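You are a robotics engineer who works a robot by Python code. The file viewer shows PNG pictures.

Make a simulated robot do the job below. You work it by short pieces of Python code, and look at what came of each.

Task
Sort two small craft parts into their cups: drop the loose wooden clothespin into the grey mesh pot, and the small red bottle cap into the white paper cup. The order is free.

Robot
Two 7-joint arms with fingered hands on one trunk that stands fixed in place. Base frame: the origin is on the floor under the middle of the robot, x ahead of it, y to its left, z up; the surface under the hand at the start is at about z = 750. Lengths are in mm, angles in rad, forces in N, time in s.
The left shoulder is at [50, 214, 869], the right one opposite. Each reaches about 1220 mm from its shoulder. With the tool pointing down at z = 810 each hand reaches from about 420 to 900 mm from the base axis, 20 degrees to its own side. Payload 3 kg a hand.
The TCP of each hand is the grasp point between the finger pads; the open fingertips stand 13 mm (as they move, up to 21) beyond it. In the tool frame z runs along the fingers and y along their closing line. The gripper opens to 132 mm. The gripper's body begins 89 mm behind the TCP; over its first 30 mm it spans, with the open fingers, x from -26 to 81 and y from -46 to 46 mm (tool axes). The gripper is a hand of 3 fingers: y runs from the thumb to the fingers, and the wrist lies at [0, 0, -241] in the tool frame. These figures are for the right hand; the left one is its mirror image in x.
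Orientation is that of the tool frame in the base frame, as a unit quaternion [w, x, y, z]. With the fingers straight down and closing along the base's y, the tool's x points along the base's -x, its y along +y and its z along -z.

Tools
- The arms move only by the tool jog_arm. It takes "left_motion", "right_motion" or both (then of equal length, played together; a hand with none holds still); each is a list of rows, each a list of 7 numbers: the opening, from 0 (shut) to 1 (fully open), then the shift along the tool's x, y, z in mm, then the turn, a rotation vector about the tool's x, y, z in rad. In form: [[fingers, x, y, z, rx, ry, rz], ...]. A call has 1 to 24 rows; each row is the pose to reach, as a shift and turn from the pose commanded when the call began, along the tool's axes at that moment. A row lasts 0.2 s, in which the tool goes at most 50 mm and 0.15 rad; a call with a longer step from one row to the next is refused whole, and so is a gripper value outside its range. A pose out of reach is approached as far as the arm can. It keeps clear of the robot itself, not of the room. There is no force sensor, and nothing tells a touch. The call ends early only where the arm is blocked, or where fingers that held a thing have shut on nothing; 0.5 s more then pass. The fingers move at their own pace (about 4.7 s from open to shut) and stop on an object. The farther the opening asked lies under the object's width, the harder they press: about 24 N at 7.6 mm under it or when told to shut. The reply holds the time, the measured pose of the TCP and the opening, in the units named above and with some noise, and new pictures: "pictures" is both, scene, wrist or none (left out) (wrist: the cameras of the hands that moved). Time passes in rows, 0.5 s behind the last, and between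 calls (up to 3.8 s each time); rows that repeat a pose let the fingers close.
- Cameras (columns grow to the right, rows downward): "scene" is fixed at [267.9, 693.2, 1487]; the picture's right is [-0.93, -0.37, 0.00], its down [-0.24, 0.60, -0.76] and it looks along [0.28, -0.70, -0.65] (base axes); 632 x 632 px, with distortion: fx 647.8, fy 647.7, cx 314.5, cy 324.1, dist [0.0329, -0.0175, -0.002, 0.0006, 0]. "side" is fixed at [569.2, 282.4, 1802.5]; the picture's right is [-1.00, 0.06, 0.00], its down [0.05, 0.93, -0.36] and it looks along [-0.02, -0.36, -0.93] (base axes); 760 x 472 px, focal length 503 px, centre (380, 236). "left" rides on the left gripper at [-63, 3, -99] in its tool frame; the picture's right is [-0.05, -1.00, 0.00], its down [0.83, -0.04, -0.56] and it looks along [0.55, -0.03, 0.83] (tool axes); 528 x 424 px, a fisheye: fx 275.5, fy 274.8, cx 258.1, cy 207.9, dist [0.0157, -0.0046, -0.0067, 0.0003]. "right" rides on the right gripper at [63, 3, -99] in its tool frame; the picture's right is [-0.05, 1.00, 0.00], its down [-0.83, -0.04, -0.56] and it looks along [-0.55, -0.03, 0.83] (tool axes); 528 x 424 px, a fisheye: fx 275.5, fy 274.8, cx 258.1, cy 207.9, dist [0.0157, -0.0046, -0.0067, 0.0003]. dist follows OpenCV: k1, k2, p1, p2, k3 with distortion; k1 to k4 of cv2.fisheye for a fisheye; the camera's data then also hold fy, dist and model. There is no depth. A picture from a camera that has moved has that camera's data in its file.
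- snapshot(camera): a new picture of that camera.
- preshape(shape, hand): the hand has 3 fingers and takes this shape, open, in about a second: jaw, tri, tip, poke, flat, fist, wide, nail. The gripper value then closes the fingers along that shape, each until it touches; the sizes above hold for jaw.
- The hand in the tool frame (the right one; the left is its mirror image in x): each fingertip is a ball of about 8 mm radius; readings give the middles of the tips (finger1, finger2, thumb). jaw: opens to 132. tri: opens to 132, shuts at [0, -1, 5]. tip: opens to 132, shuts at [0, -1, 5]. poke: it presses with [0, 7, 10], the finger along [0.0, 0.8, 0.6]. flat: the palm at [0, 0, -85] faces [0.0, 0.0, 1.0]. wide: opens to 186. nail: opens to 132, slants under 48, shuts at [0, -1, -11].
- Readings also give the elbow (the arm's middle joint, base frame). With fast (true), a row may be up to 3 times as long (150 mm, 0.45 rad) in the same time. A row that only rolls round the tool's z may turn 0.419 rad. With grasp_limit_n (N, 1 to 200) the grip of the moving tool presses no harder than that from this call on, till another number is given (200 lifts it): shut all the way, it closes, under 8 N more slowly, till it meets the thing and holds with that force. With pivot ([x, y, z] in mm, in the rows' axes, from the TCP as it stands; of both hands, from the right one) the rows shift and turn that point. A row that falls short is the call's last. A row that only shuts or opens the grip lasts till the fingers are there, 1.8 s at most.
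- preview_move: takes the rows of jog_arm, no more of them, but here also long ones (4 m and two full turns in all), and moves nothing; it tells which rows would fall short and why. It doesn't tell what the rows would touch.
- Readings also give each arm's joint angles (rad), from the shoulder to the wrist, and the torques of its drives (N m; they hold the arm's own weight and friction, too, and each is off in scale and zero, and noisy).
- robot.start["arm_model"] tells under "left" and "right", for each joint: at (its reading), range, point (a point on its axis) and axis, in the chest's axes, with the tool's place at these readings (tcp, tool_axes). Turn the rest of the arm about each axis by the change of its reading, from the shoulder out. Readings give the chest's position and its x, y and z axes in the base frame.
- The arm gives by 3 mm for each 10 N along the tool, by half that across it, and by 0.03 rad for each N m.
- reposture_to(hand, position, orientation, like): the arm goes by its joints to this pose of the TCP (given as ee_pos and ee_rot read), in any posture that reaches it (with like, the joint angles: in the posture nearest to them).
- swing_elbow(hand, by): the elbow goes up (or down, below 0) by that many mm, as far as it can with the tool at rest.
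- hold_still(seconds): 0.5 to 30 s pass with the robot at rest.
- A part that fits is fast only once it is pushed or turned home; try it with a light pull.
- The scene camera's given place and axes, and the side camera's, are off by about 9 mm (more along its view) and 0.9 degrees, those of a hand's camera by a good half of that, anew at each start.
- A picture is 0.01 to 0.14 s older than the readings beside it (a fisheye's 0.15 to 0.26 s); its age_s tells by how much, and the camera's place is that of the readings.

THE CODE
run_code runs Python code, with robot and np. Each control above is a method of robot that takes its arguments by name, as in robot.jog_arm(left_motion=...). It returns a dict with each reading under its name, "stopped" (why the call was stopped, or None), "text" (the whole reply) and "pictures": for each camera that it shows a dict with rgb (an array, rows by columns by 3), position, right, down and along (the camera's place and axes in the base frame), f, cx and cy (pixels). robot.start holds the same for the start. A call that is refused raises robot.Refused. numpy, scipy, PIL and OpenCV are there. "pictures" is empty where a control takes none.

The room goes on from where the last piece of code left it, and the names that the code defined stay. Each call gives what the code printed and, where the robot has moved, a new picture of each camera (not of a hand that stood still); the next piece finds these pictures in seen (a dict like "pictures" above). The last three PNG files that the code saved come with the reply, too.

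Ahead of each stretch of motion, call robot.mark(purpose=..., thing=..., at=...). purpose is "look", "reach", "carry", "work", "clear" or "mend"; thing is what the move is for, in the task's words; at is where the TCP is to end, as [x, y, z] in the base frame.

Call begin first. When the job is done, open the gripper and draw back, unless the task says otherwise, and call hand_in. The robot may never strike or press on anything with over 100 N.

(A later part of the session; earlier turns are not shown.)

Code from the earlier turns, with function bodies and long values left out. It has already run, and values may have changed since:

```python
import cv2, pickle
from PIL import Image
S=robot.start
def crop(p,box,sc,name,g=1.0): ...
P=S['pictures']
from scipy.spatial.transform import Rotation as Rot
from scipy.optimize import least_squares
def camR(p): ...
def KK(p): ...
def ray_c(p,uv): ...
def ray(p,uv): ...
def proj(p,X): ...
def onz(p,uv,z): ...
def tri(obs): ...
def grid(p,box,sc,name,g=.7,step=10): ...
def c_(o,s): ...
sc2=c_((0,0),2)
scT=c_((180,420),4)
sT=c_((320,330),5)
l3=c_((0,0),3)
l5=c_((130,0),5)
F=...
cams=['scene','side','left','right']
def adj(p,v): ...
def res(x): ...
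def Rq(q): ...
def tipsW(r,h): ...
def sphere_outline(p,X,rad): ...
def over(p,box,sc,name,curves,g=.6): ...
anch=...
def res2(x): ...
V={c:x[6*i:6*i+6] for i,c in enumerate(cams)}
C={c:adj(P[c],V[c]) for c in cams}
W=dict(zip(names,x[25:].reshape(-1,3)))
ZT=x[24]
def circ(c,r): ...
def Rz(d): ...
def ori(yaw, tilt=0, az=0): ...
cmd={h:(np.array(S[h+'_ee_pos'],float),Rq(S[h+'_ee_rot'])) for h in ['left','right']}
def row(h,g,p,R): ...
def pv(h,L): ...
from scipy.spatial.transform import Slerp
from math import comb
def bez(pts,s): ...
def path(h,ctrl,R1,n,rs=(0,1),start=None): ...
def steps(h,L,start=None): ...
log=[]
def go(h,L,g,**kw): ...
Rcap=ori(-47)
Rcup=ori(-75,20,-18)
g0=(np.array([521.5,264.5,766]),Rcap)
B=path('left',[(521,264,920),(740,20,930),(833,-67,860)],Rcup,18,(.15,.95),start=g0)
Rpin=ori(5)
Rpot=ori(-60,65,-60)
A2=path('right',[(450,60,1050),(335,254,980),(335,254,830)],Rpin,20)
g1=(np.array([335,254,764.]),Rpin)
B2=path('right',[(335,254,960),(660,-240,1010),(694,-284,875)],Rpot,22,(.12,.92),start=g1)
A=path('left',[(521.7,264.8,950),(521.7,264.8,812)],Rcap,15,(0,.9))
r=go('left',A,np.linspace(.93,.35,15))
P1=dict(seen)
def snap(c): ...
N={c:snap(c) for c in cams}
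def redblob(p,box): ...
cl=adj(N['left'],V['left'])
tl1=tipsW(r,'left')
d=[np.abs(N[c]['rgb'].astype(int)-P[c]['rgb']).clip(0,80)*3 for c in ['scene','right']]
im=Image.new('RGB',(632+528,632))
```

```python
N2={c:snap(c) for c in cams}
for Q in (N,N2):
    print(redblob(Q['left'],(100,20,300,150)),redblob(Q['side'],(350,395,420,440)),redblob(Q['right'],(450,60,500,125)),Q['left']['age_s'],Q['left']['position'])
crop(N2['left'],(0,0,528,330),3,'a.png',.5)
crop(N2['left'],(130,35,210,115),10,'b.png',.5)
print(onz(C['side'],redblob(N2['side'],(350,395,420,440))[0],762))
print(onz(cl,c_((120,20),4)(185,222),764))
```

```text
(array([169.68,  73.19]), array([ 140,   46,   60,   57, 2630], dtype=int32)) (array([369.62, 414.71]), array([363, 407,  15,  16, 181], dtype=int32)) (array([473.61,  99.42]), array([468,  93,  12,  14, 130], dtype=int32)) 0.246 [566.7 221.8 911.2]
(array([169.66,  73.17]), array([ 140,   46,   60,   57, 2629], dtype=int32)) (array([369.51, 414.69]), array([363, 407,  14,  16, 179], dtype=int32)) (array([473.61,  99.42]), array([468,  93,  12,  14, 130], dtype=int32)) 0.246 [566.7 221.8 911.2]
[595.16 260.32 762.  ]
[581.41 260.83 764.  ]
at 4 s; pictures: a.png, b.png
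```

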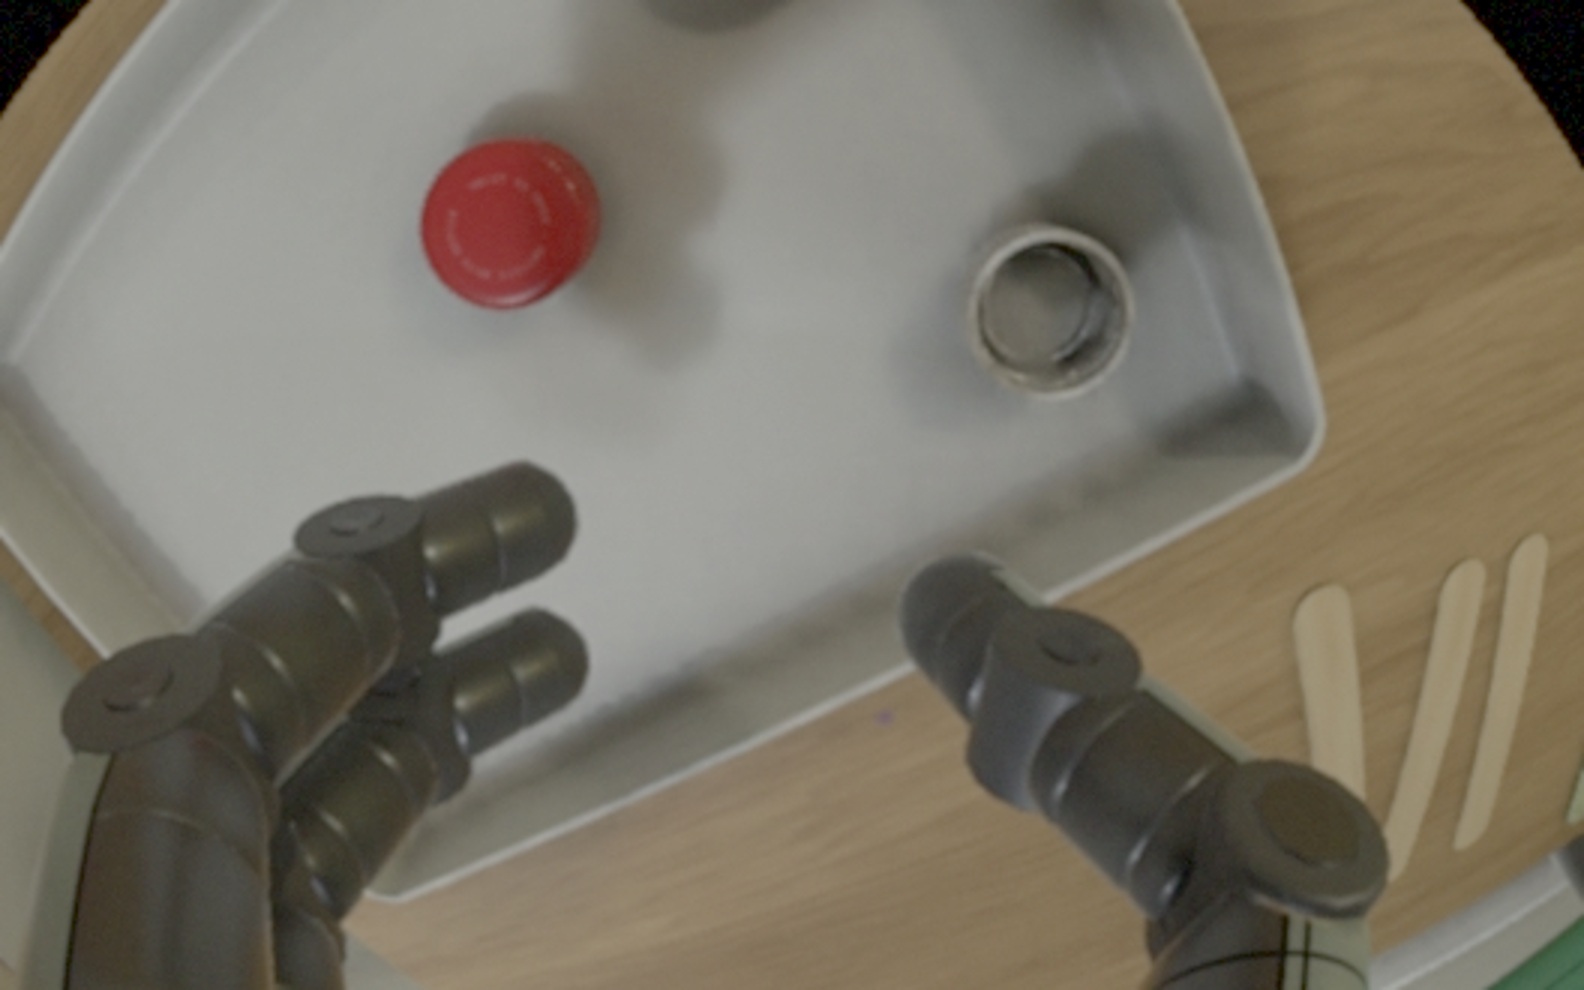

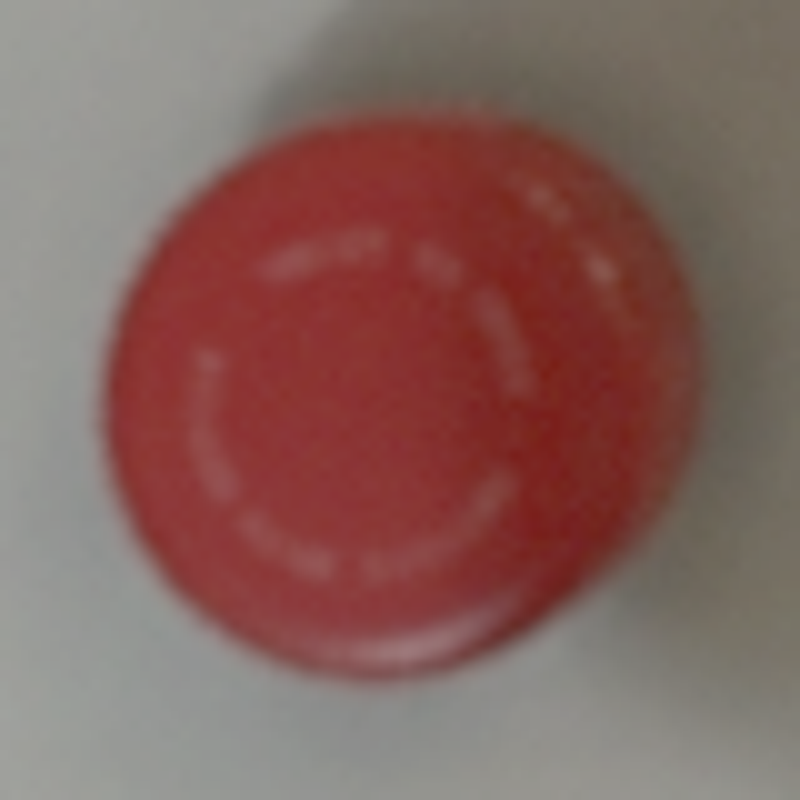

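```python
r=robot.hold_still(seconds=0.6); print(r['time'],r['left_ee_pos'],r['left_fingertips'])
N3={c:snap(c) for c in cams}
Q=N3; cl=adj(Q['left'],V['left'])
bl=redblob(Q['left'],(20,0,300,150)); bs=redblob(Q['side'],(335,395,420,440)); print(bl,bs)
print(onz(C['side'],bs[0],760),onz(cl,bl[0],758.5))
crop(N3['left'],(0,0,528,330),3,'a.png',.5)
cx_,cy_=map(int,bl[0]); box=(cx_-40,max(0,cy_-40),cx_+40,max(0,cy_-40)+80); print(box)
crop(N3['left'],box,10,'b.png',.5)
crop(N3['scene'],(150,420,330,560),6,'c.png',.6)
```

```text
4.5 [521.5, 264.1, 812.8] [[-11.4, 29.6, 5.1], [12.3, 30.6, 4.8], [0.0, -31.8, 2.6]]
(array([153.74,  57.91]), array([ 125,   31,   59,   56, 2597], dtype=int32)) (array([369.56, 414.68]), array([363, 407,  14,  16, 179], dtype=int32))
[595.09 260.27 760.  ] [593.41 259.69 758.5 ]
(113, 17, 193, 97)
at 4 s; pictures: scene, side, a.png, b.png, c.png
```

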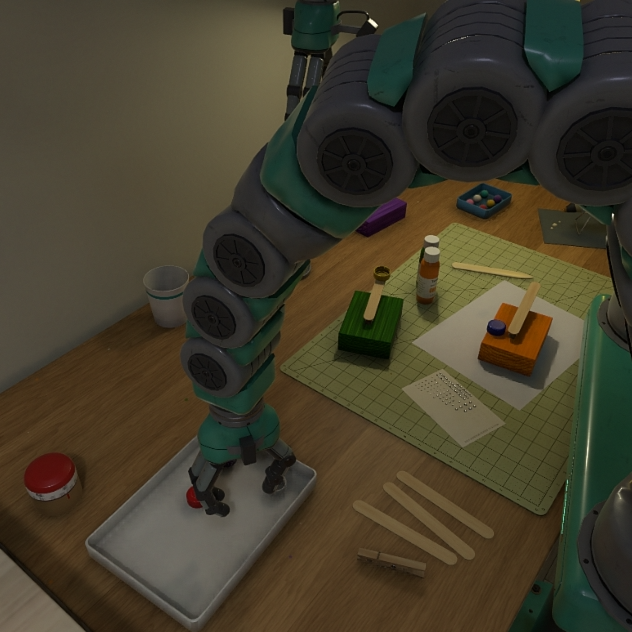

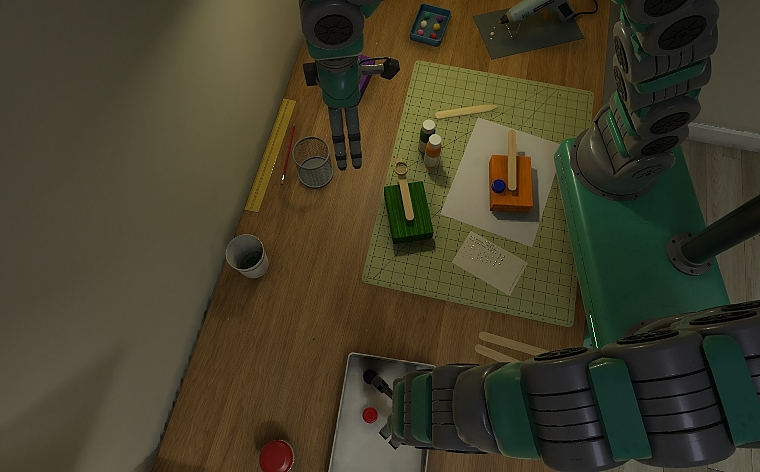

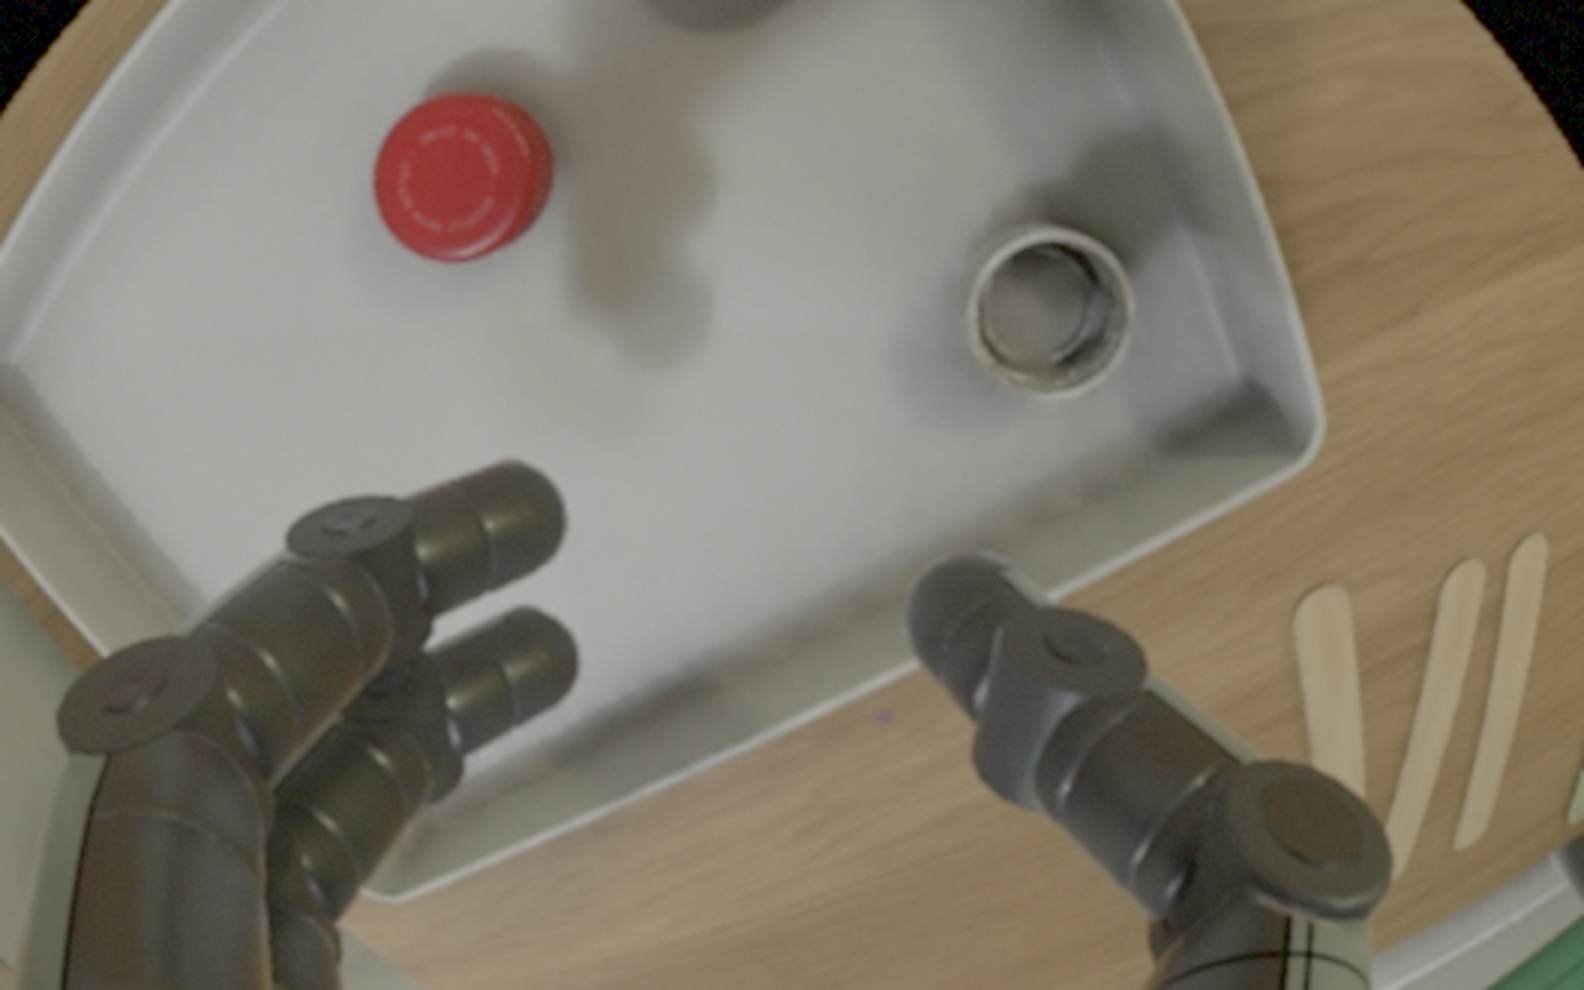

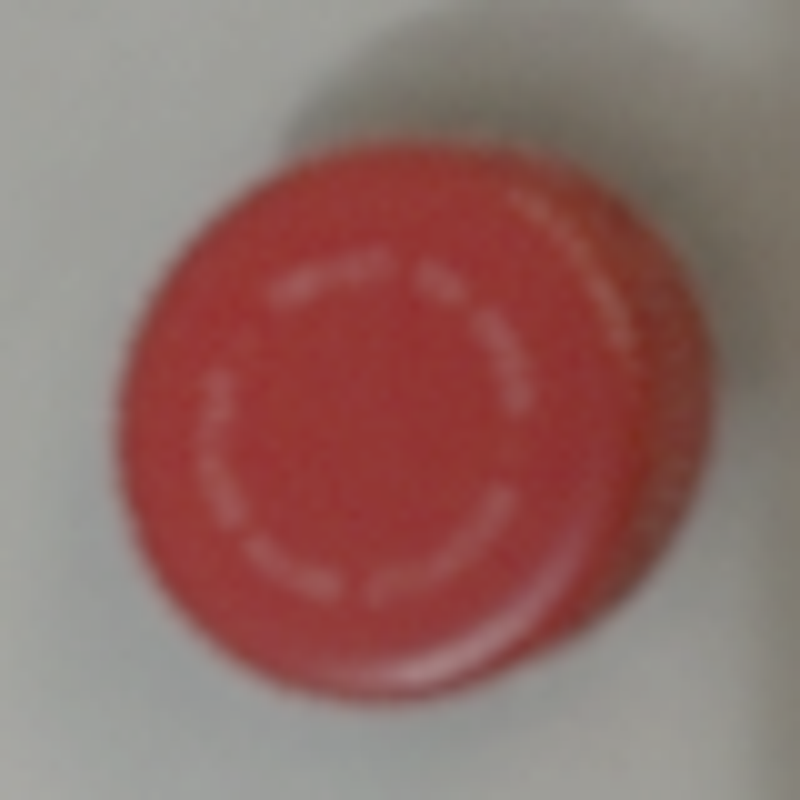

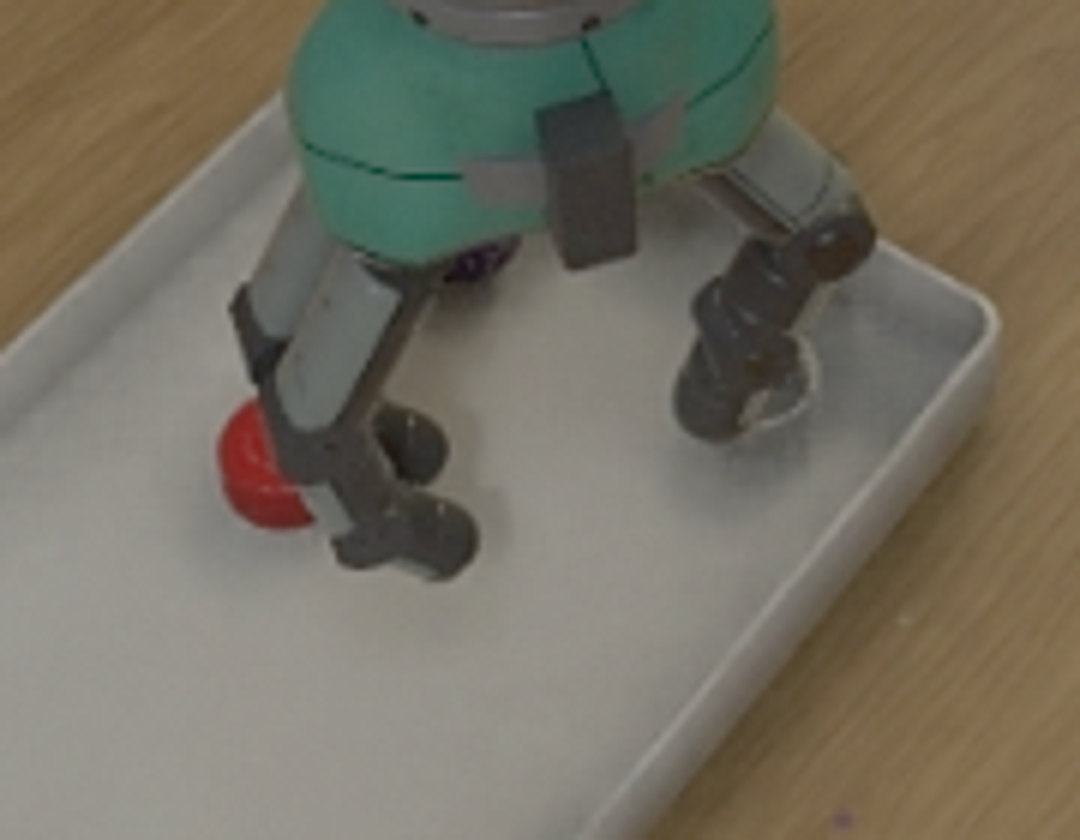

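```python
VW={c:(c,P[c]) for c in cams}; VW['left1']=('left',N3['left'])
F['clear'][1]['left1']=l3(1050,311); F['ps'][1]['left1']=l3(884,716)
F['red2']=(None,dict(left1=c_((113,17),10)(366,426),side=np.array([369.56,414.68])+(sT(442,423)-redblob(P['side'],(395,395,420,440))[0])))
F['st1']=(1.6,dict(scene=scT(693,333),left=l5(663,643),left1=l3(1330,585)))
F['st2']=(1.6,dict(scene=scT(815,255),left=l5(772,733),left1=l3(1476,559)))
F['st3']=(1.6,dict(scene=scT(869,210),left=l5(832,768),left1=l3(1540,533)))
F['t2']=(None,dict(scene=scT(545,209),left=l5(708,514),left1=l3(1320,450)))
r1=r; tl1=np.array([521.6,264.5,812.4])+np.array([[-12,31,5],[12,31,5],[0,-32,4]])@Rcap.T
s6=c_((150,420),6)
anch+=[('left1',tl1[0],l3(510,521),2.5),('left1',tl1[1],l3(525,661),2.5),('left1',tl1[2],l3(965,612),2.5),
 ('scene',tl1[0],s6(410,444),1),('scene',tl1[1],s6(438,540),1),('scene',tl1[2],s6(713,401),1)]
def bundle():
    global V,C,W,ZT
    names=list(F); ex=[v for v in VW if v not in cams]+['left','right']
    X0=np.array([tri([(adj(VW[v][1],V[VW[v][0]]),u) for v,u in F[k][1].items()])[0] for k in names]); n0=25+6*len(ex)
    def views(x):
        CC={}
        for v,(c,p) in VW.items():
            i=cams.index(c); d=x[6*i:6*i+6]
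            if v in ex: j=25+6*ex.index(v); d=d+x[j:j+6]
            CC[v]=adj(p,d)
        return CC
    def f(x):
        out=[];CC=views(x)
        for i,c in enumerate(cams):
            v=x[6*i:6*i+6]; s=1 if i<2 else .6
            out+=list(v[:3]/(np.array([6,6,10])*s))+list(v[3:]/(.009*s))
        out+=list((x[25:n0].reshape(-1,6)/[.5,.5,.5,.003,.003,.003]).ravel())
        zt=x[24]; out.append((zt-750)/5); X=x[n0:].reshape(-1,3)
        for k,Xk in zip(names,X):
            if F[k][0] is not None: out.append((Xk[2]-zt-F[k][0])/.7)
        for v in VW:
            id_=[i for i,k in enumerate(names) if v in F[k][1]]
            out+=list(((proj(CC[v],X[id_])-np.array([F[names[i]][1][v] for i in id_]))/.5).ravel())
        for v,Xa,u,s in anch: out+=list((proj(CC[v],Xa)[0]-u)/s)
        return np.array(out)
    so=least_squares(f,np.r_[np.concatenate([V[c] for c in cams]),ZT,np.zeros(6*len(ex)),X0.ravel()],loss='soft_l1',x_scale='jac')
    x=so.x; sd=np.sqrt(np.diag(np.linalg.inv(so.jac.T@so.jac)))
    V={c:x[6*i:6*i+6] for i,c in enumerate(cams)}; C=views(x); W=dict(zip(names,x[n0:].reshape(-1,3))); ZT=x[24]
    print('cost',so.cost,'ZT',ZT,sd[24])
    for c in cams: print(c,V[c][:3],np.degrees(V[c][3:]))
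    for i,k in enumerate(names):
        if F[k][0] is None: print(k,W[k],sd[n0+3*i:n0+3+3*i],max(np.abs(proj(C[v],W[k])[0]-u).max() for v,u in F[k][1].items()).round(1))
bundle()
# fit cap cylinder silhouette
im=N3['left']['rgb'].astype(float); m=((im[...,0]-im[...,1])>14)[17:97,113:193]
top=W['red2']
over(N3['left'],(113,17,193,97),10,'a.png',[('yellow',proj(C['left1'],circ(top-[0,0,1],15))),('cyan',proj(C['left1'],circ(top-[0,0,12],15)))],g=.5)
```

```text
cost 37.7370838354712 ZT 750.622342099353 1.0003238815139828
scene [-4.07 -0.57  2.32] [ 1.08  1.06 -0.46]
side [-6.   -0.77 -2.71] [-0.36  0.01  0.17]
left [ 7.12 -2.92  9.33] [ 0.09 -0.2   0.24]
right [-1.22  1.59  1.5 ] [-0.32  0.06  0.04]
red [520.61 263.5  765.04] [0.72 0.75 1.37] 0.2
clear [507.86 204.98 764.89] [0.59 0.6  1.26] 0.4
purple [590.99 186.87 765.95] [0.76 0.8  1.37] 0.3
yel [ 499.19 -244.86  824.87] [1.13 1.26 1.74] 0.6
potrim [ 694.1  -283.03  845.36] [1.78 1.95 4.08] 0.2
potbase [ 693.73 -282.96  756.2 ] [1.48 1.73 2.06] 0.7
cuprim [832.78 -66.93 833.84] [1.29 1.15 1.43] 0.3
pinF [371.91 258.1  761.26] [0.85 0.89 1.64] 0.4
pinR [289.69 251.15 768.97] [0.9  0.95 1.57] 0.2
pinS [346.69 255.97 765.28] [0.93 0.92 1.67] 0.6
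jar [769.01 324.07 805.16] [1.12 1.02 1.63] 0.3
b1 [ 423.35 -292.99  857.93] [1.25 2.29 2.02] 0.1
b2 [ 433.37 -330.05  859.05] [1.33 2.48 2.13] 0.3
red2 [595.29 259.89 764.7 ] [0.95 0.97 3.02] 0.0
t2 [458.87 178.99 778.3 ] [0.79 0.72 1.22] 0.9
at 4 s; pictures: a.png
```

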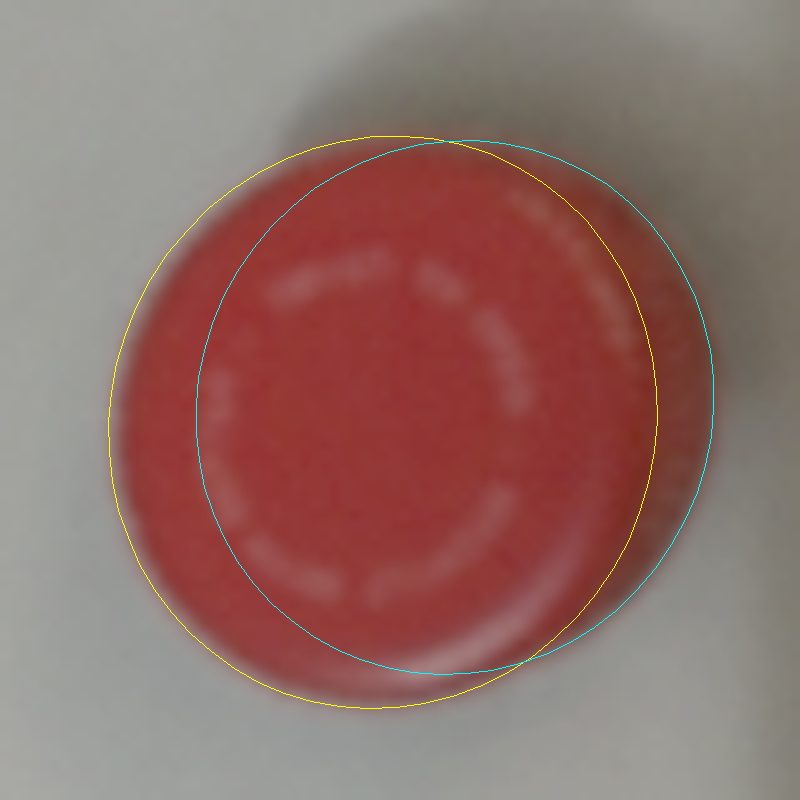

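```python
Rcap=ori(-33); G=np.array([595.3,259.9,765.4])+2.2*Rcap[:,1]
A=path('left',[(G[0]-20,G[1],816),(G[0]+1,G[1],818),(G[0],G[1],805),(G[0],G[1],790),G],Rcap,9,(0,.7))
for p,_ in A: print(p-G)
robot.mark(purpose='reach',thing='small red bottle cap',at=G.tolist())
r=go('left',A,.35)
```

```text
[-69.54   2.77  46.98]
[-56.22   2.07  47.93]
[-40.82   1.35  48.78]
[-25.4    0.73  48.78]
[-10.35   0.23  45.79]
[-1.35  0.02 34.01]
[-0.05  0.   18.65]
[0.   0.   5.28]
[0. 0. 0.]
stopped None t 6.7 pos [597.3, 262.1, 767.8] cmd [596.5  261.75 765.4 ] rot err deg [ 0.11 -0.03  0.12]
width 46.0 tips [[-11.4, 29.6, 5.1], [12.3, 30.6, 4.8], [0.2, -31.7, 4.5]] 
q [0.031, 0.236, 0.072, 0.442, -0.182, 0.223, 1.014] tau [-0.27, -10.12, -0.09, 0.71, 0.11, -0.84, 0.3] elbow [459.7, 262.5, 1263.4]
at 7 s; pictures: scene, left, side
```

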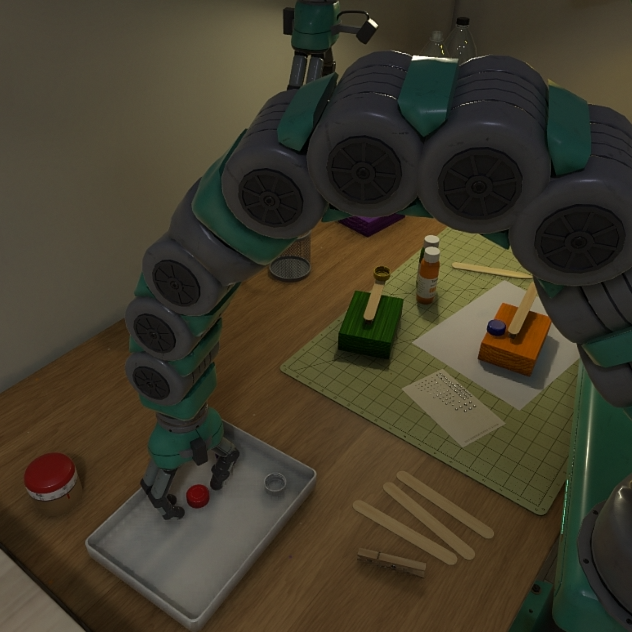

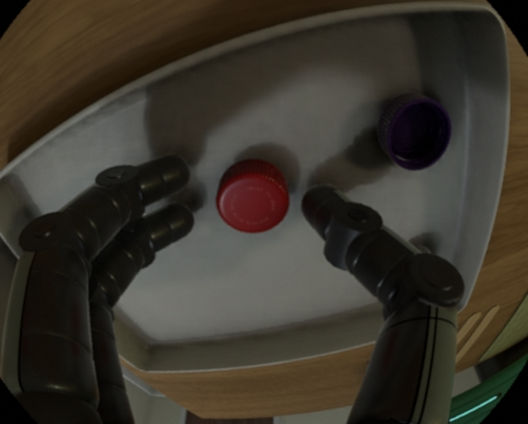

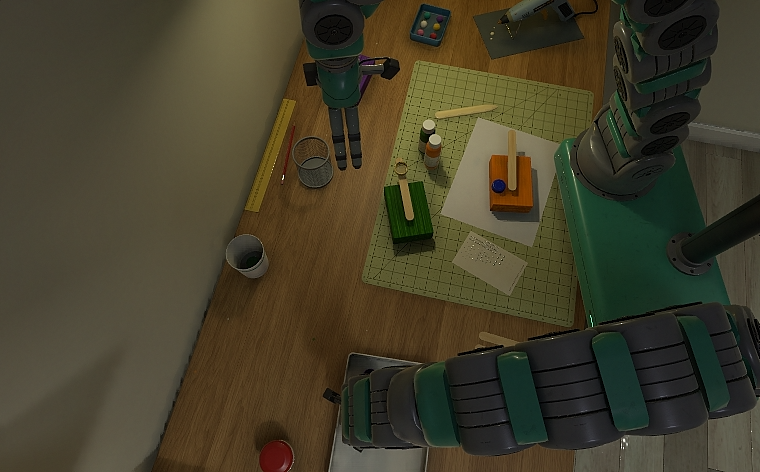

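```python
G2=G+[0,0,1.5]
r=go('left',[(G2,Rcap)]*5,0.,grasp_limit_n=8)
p=snap('left'); crop(p,(130,110,390,290),5,'a.png',.5)
```

```text
stopped None t 8.2 pos [597.2, 261.2, 769.3] cmd [596.5  261.75 766.9 ] rot err deg [-0.04  0.25  0.01]
width 23.8 tips [[-11.7, 19.2, 5.1], [12.7, 20.5, 4.9], [-0.8, -20.8, 4.1]] 
q [0.03, 0.236, 0.075, 0.44, -0.182, 0.227, 1.009] tau [0.64, -14.73, -0.62, -0.91, 0.09, 0.1, 0.29] elbow [460.0, 263.0, 1262.6]
at 8 s; pictures: scene, left, side, a.png
```

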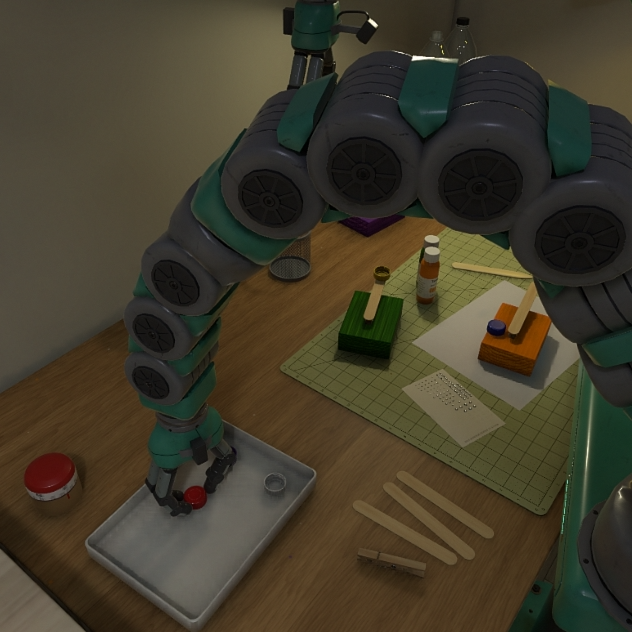

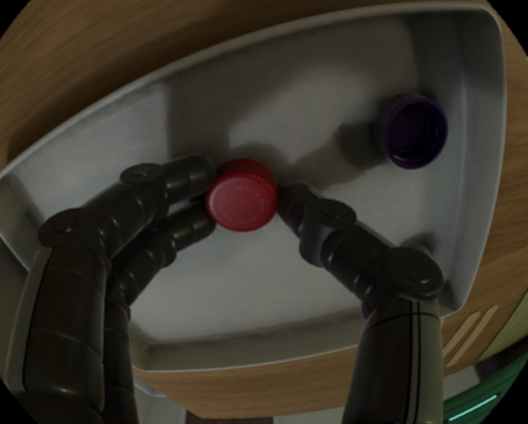

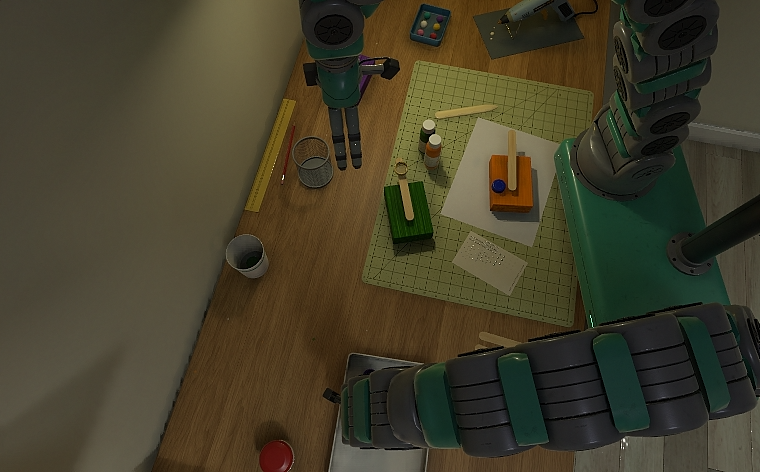

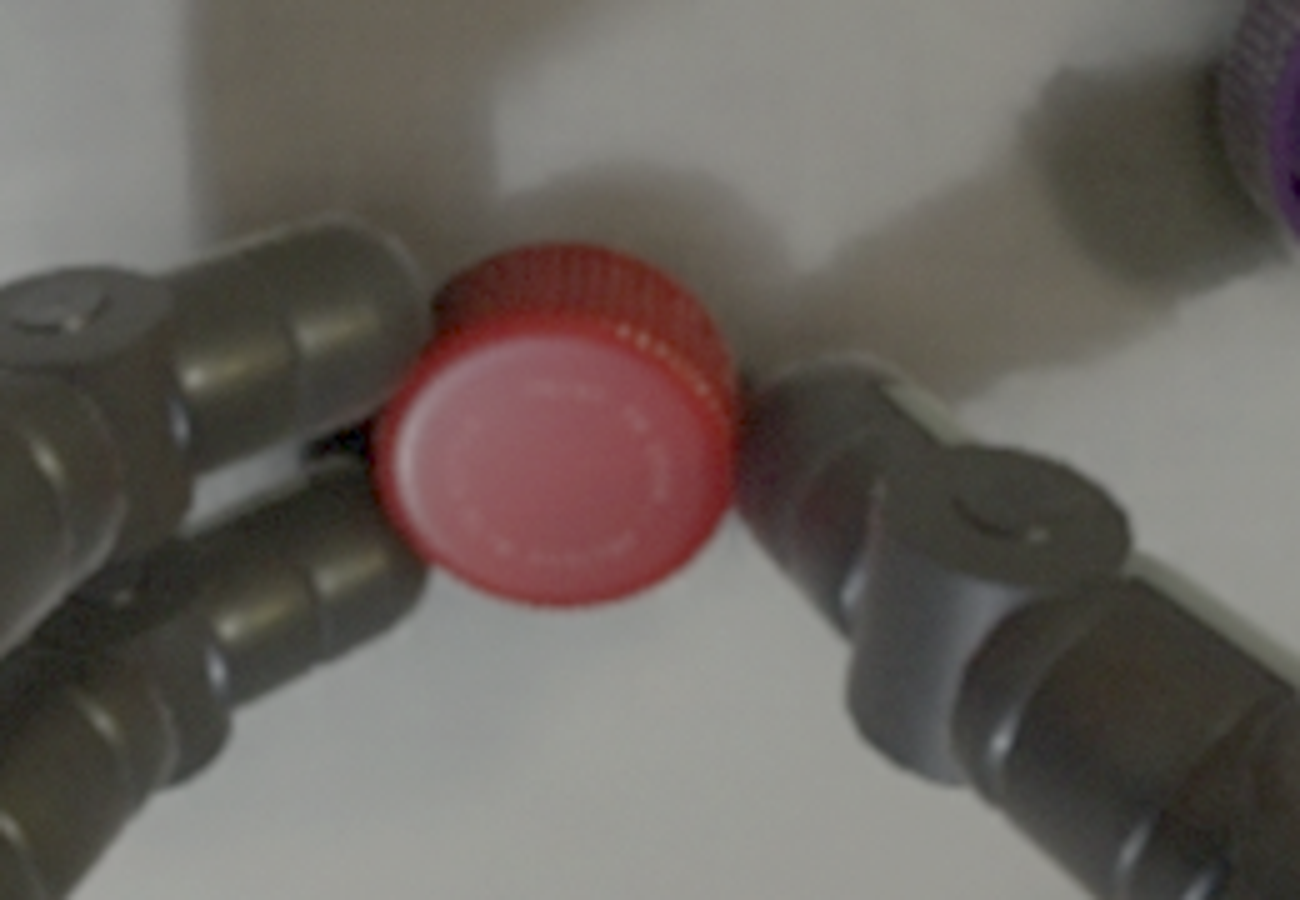

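```python
p0=np.array(S['left_ee_pos']);Rs=Rq(S['left_ee_rot'])
for u in [(367,220),(400,267),(432,250),(405,193),(402,180),(447,70),(476,300)]:
    d=Rs.T@ray(C['scene'],sc2(*u))[0]; o=Rs.T@(C['scene']['position']-p0); print([ (o+d*(y-o[1])/d[1]).round() for y in (0,18,40)])
wn=np.array([.96,-.28,0]); w0=wn@[886.7,-110,0]
hand=[([sx*12,66,-28],11) for sx in(-1,1)]+[([sx*12,50,-10],10) for sx in(-1,1)]+[([sx*12,28,5],9) for sx in(-1,1)]+[([0,-29,4],9),([0,-46,-12],11),([0,-66,-30],12)]+[([-90,sy*20,z],0) for sy in(-1,1) for z in(-92,-130)]+[([0,0,-200],65)]
for yaw,t in [(-50,25),(-50,28),(-45,28),(-55,28)]:
    Rc=ori(yaw,t,-18); T=np.array([832.8,-67,854])-7*Rc[:,2]
    print(yaw,t,[round(w0-wn@(T+Rc@np.array(a))-b) for a,b in hand],min((T+Rc@np.array(a))[2]-b for a,b in hand))
Rcup=ori(-50,28,-18); Tcup=np.array([832.8,-67,854])-7*Rcup[:,2]
Tpre=Tcup+[-14,5,32]
B=path('left',[(G[0],G[1],860),(G[0],G[1],900),(770,10,925),Tpre],Rcup,17,(.15,.95)); print(steps('left',B))
for p,_ in B: print(p)
print(pv('left',B+[(Tcup,Rcup)]))
```

```text
[array([ -89.,    0., -119.]), array([ -79.,   18., -127.]), array([ -67.,   40., -137.])]
[array([ -75.,    0., -100.]), array([ -66.,   18., -109.]), array([ -54.,   40., -119.])]
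[array([ -59.,    0., -110.]), array([ -50.,   18., -118.]), array([ -39.,   40., -128.])]
[array([ -69.,    0., -133.]), array([ -60.,   18., -141.]), array([ -49.,   40., -150.])]
[array([ -70.,    0., -139.]), array([ -61.,   18., -146.]), array([ -49.,   40., -155.])]
[array([ -46.,    0., -185.]), array([ -37.,   18., -190.]), array([ -27.,   40., -197.])]
[array([-39.,   0., -90.]), array([-31.,  18., -99.]), array([ -21.,   40., -110.])]
-50 25 [25, 43, 27, 45, 32, 50, 71, 84, 101, 48, 64, 28, 44, 86] 841.2242701700287
-50 28 [28, 45, 28, 46, 33, 51, 71, 84, 102, 54, 72, 34, 52, 96] 840.4341640498093
-45 28 [32, 50, 31, 50, 34, 53, 69, 81, 97, 49, 67, 32, 50, 96] 841.4679095258992
-55 28 [24, 41, 26, 42, 32, 48, 72, 87, 106, 60, 77, 37, 55, 96] 839.4553266351874
(np.float64(33.60398603686214), 0.06369262569654204)
[596.5  261.74 773.08]
[596.71 261.44 790.76]
[598.78 258.44 817.28]
[607.12 246.31 845.74]
[621.96 224.71 866.5 ]
[639.36 199.37 879.98]
[657.62 172.73 889.2 ]
[676.24 145.53 895.73]
[695.02 118.06 900.38]
[713.87  90.42 903.52]
[732.75  62.68 905.35]
[751.62  34.88 905.9 ]
[770.44   7.05 905.04]
[788.41 -19.69 902.53]
[803.1  -41.76 898.53]
[812.51 -56.09 894.22]
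[815.67 -60.98 892.18]
every row is in reach
left fingertips at the last pose, as now bent (base frame): [[853.0, -63.0, 866.0], [840.0, -45.0, 857.0], [817.0, -81.0, 852.0]]
at 8 s; pictures: scene, side
```

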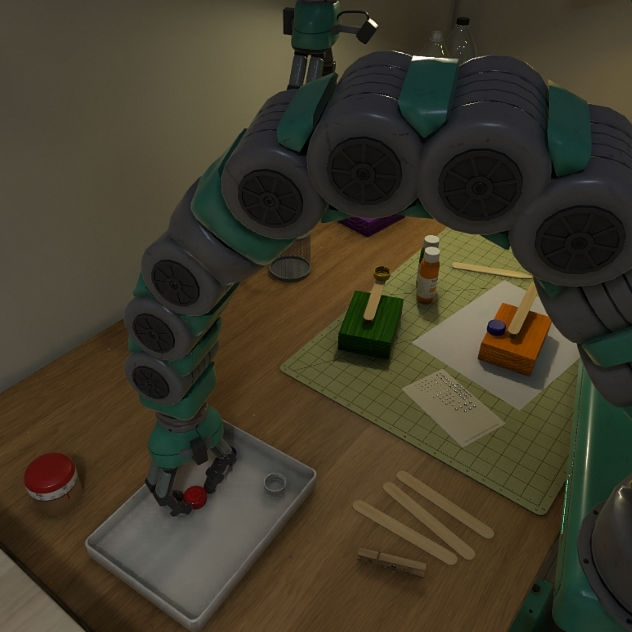

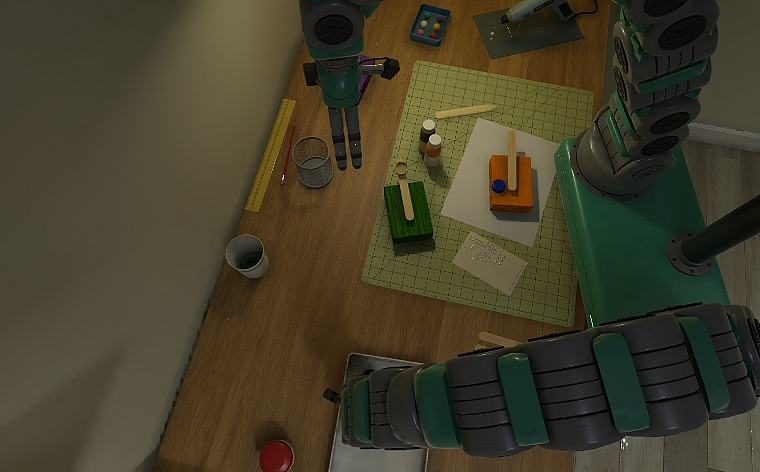

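```python
Rcup=ori(-46,28,-18); Tcup=np.array([832.8,-67,853])-7*Rcup[:,2]; Tpre=Tcup+[-14,5,32]
B=path('left',[(G[0],G[1],860),(G[0],G[1],900),(770,10,925),Tpre],Rcup,17,(.15,.95))
robot.mark(purpose='carry',thing='small red bottle cap to the white paper cup',at=Tcup.tolist())
r=go('left',B,0.)
p=snap('left'); cl=adj(p,V['left'])
over(cl,(100,60,420,330),4,'a.png',[('yellow',proj(cl,circ(W['cuprim'],38)))],g=.5)
```

```text
stopped None t 12.1 pos [815.3, -61.4, 892.0] cmd [815.67 -60.98 891.18] rot err deg [-0.18  0.22 -0.01]
width 22.3 tips [[-11.7, 19.2, 5.5], [12.7, 20.5, 4.9], [0.0, -19.1, 3.7]] 
q [-0.339, 0.297, -0.01, 0.272, -0.007, 0.227, 1.131] tau [-0.49, -21.24, 0.46, -5.4, 0.14, -0.22, 0.25] elbow [481.2, 52.5, 1261.4]
at 12 s; pictures: scene, left, side, a.png
```

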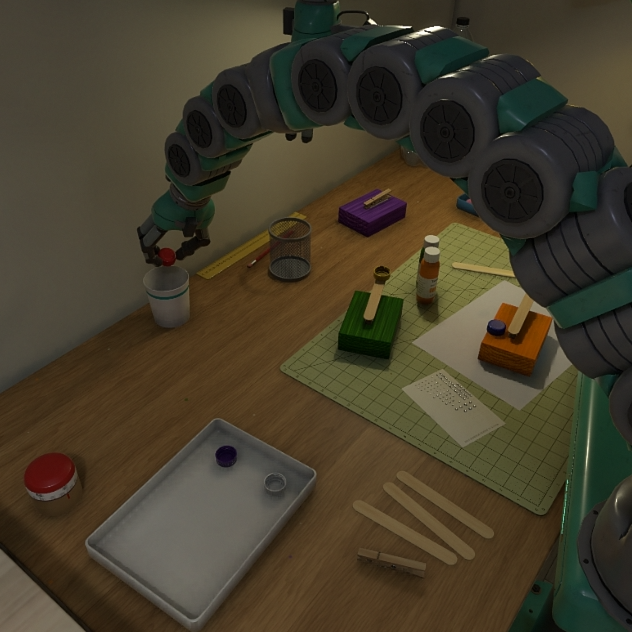

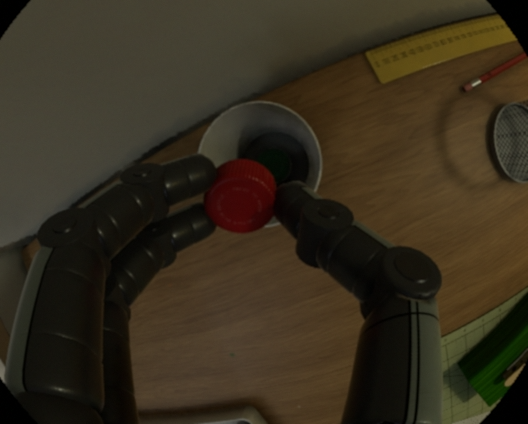

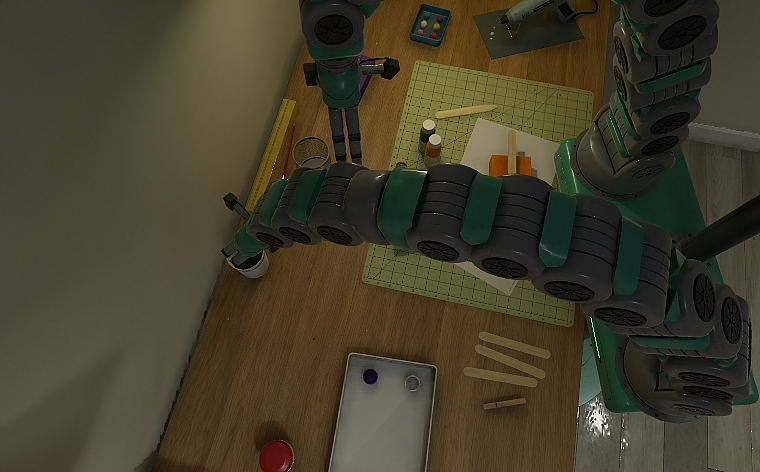

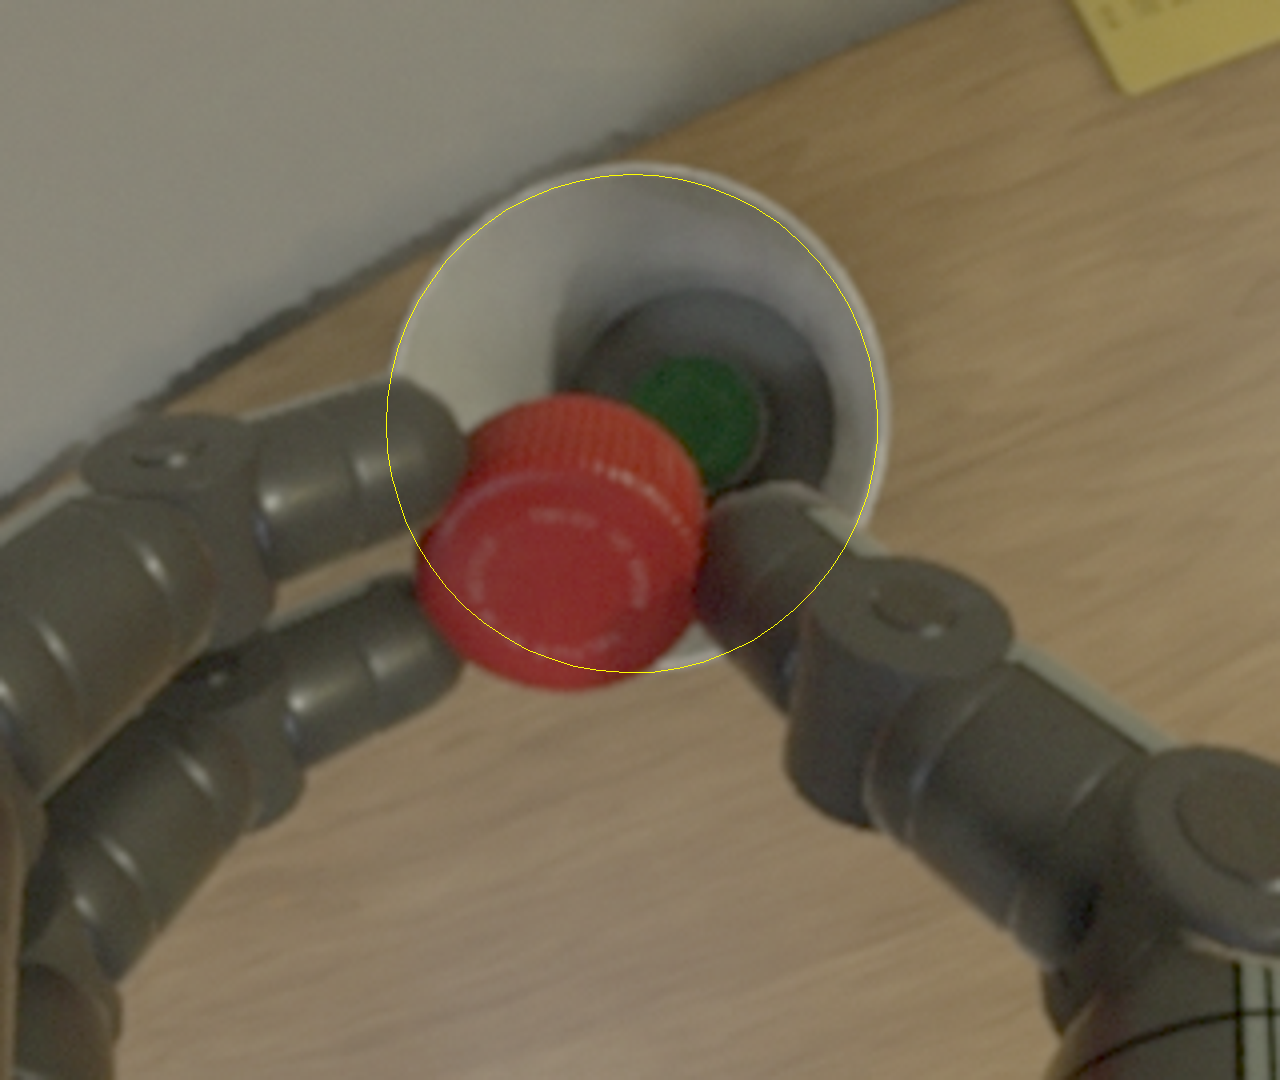

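```python
Tcup=Tcup+[0.5,-1,0]
r=go('left',path('left',[Tcup],Rcup,4),0.)
p=snap('left'); cl=adj(p,V['left'])
over(cl,(100,60,420,330),3,'a.png',[('yellow',proj(cl,circ(W['cuprim'],38)))],g=.5)
```

```text
stopped None t 13.4 pos [830.4, -66.6, 860.2] cmd [830.17 -66.98 859.18] rot err deg [-0.04  0.15 -0.12]
width 22.3 tips [[-11.7, 19.2, 5.5], [12.7, 20.5, 4.9], [0.0, -19.1, 3.7]] 
q [-0.335, 0.323, -0.012, 0.258, -0.007, 0.218, 1.131] tau [-0.2, -22.97, 0.17, -5.13, 0.13, -0.41, 0.29] elbow [500.8, 50.4, 1235.9]
at 13 s; pictures: scene, left, side, a.png
```

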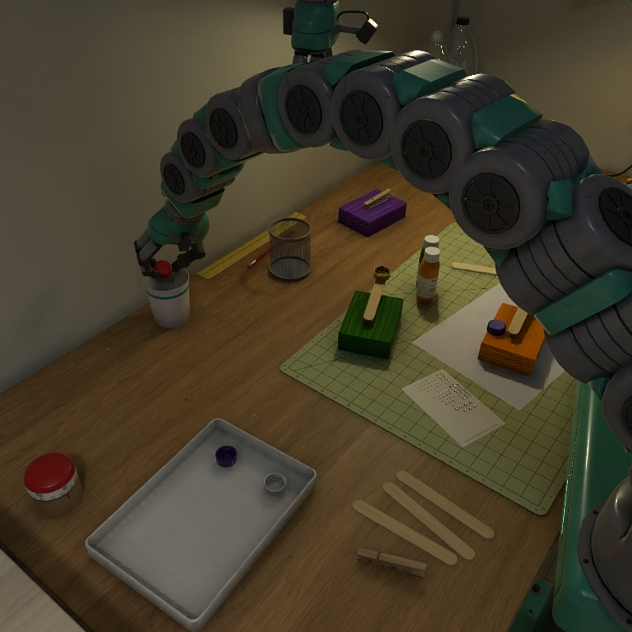

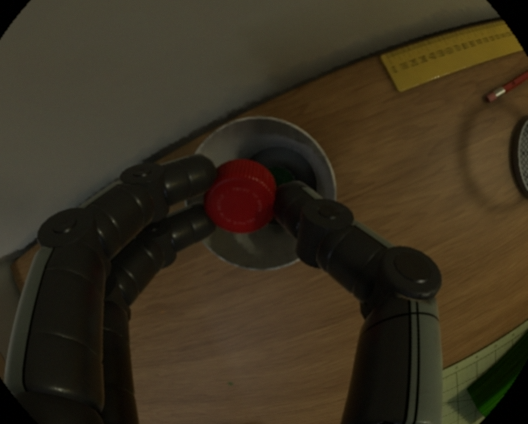

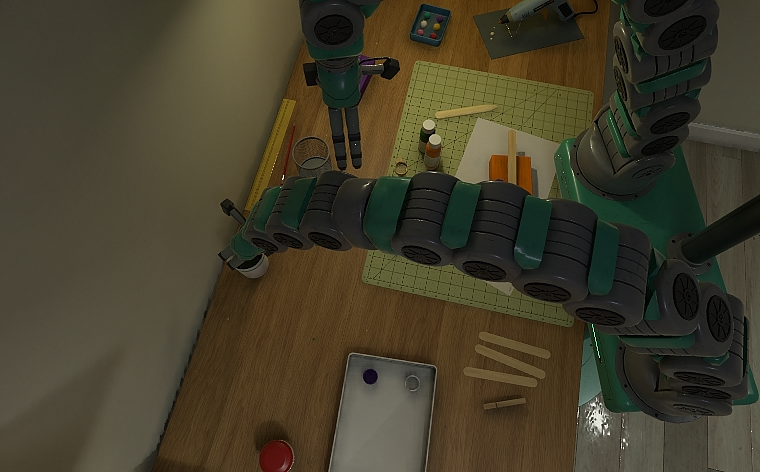

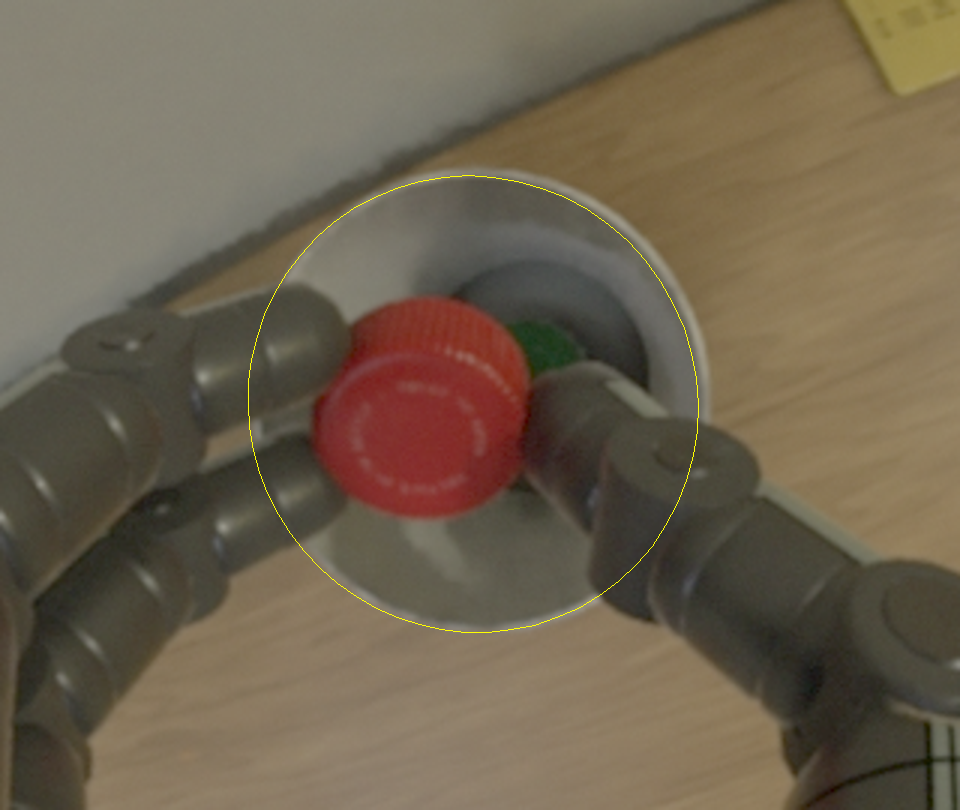

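```python
Lpark=np.array([600.,400.,1050.])
robot.mark(purpose='clear',thing='small red bottle cap',at=Lpark.tolist())
r=go('left',[(Tcup,Rcup)],.31)
p=snap('left'); crop(p,(150,90,370,290),4,'a.png',.5)
```

```text
stopped None t 14.7 pos [830.3, -66.5, 860.2] cmd [830.17 -66.98 859.18] rot err deg [-0.04  0.15 -0.12]
width 38.9 tips [[-12.6, 27.9, 4.8], [12.4, 27.9, 4.9], [-0.5, -29.4, 3.9]] 
q [-0.335, 0.323, -0.012, 0.258, -0.007, 0.218, 1.131] tau [-0.36, -21.69, 0.61, -4.29, 0.13, -0.49, 0.26] elbow [500.8, 50.4, 1235.9]
at 15 s; pictures: scene, left, side, a.png
```

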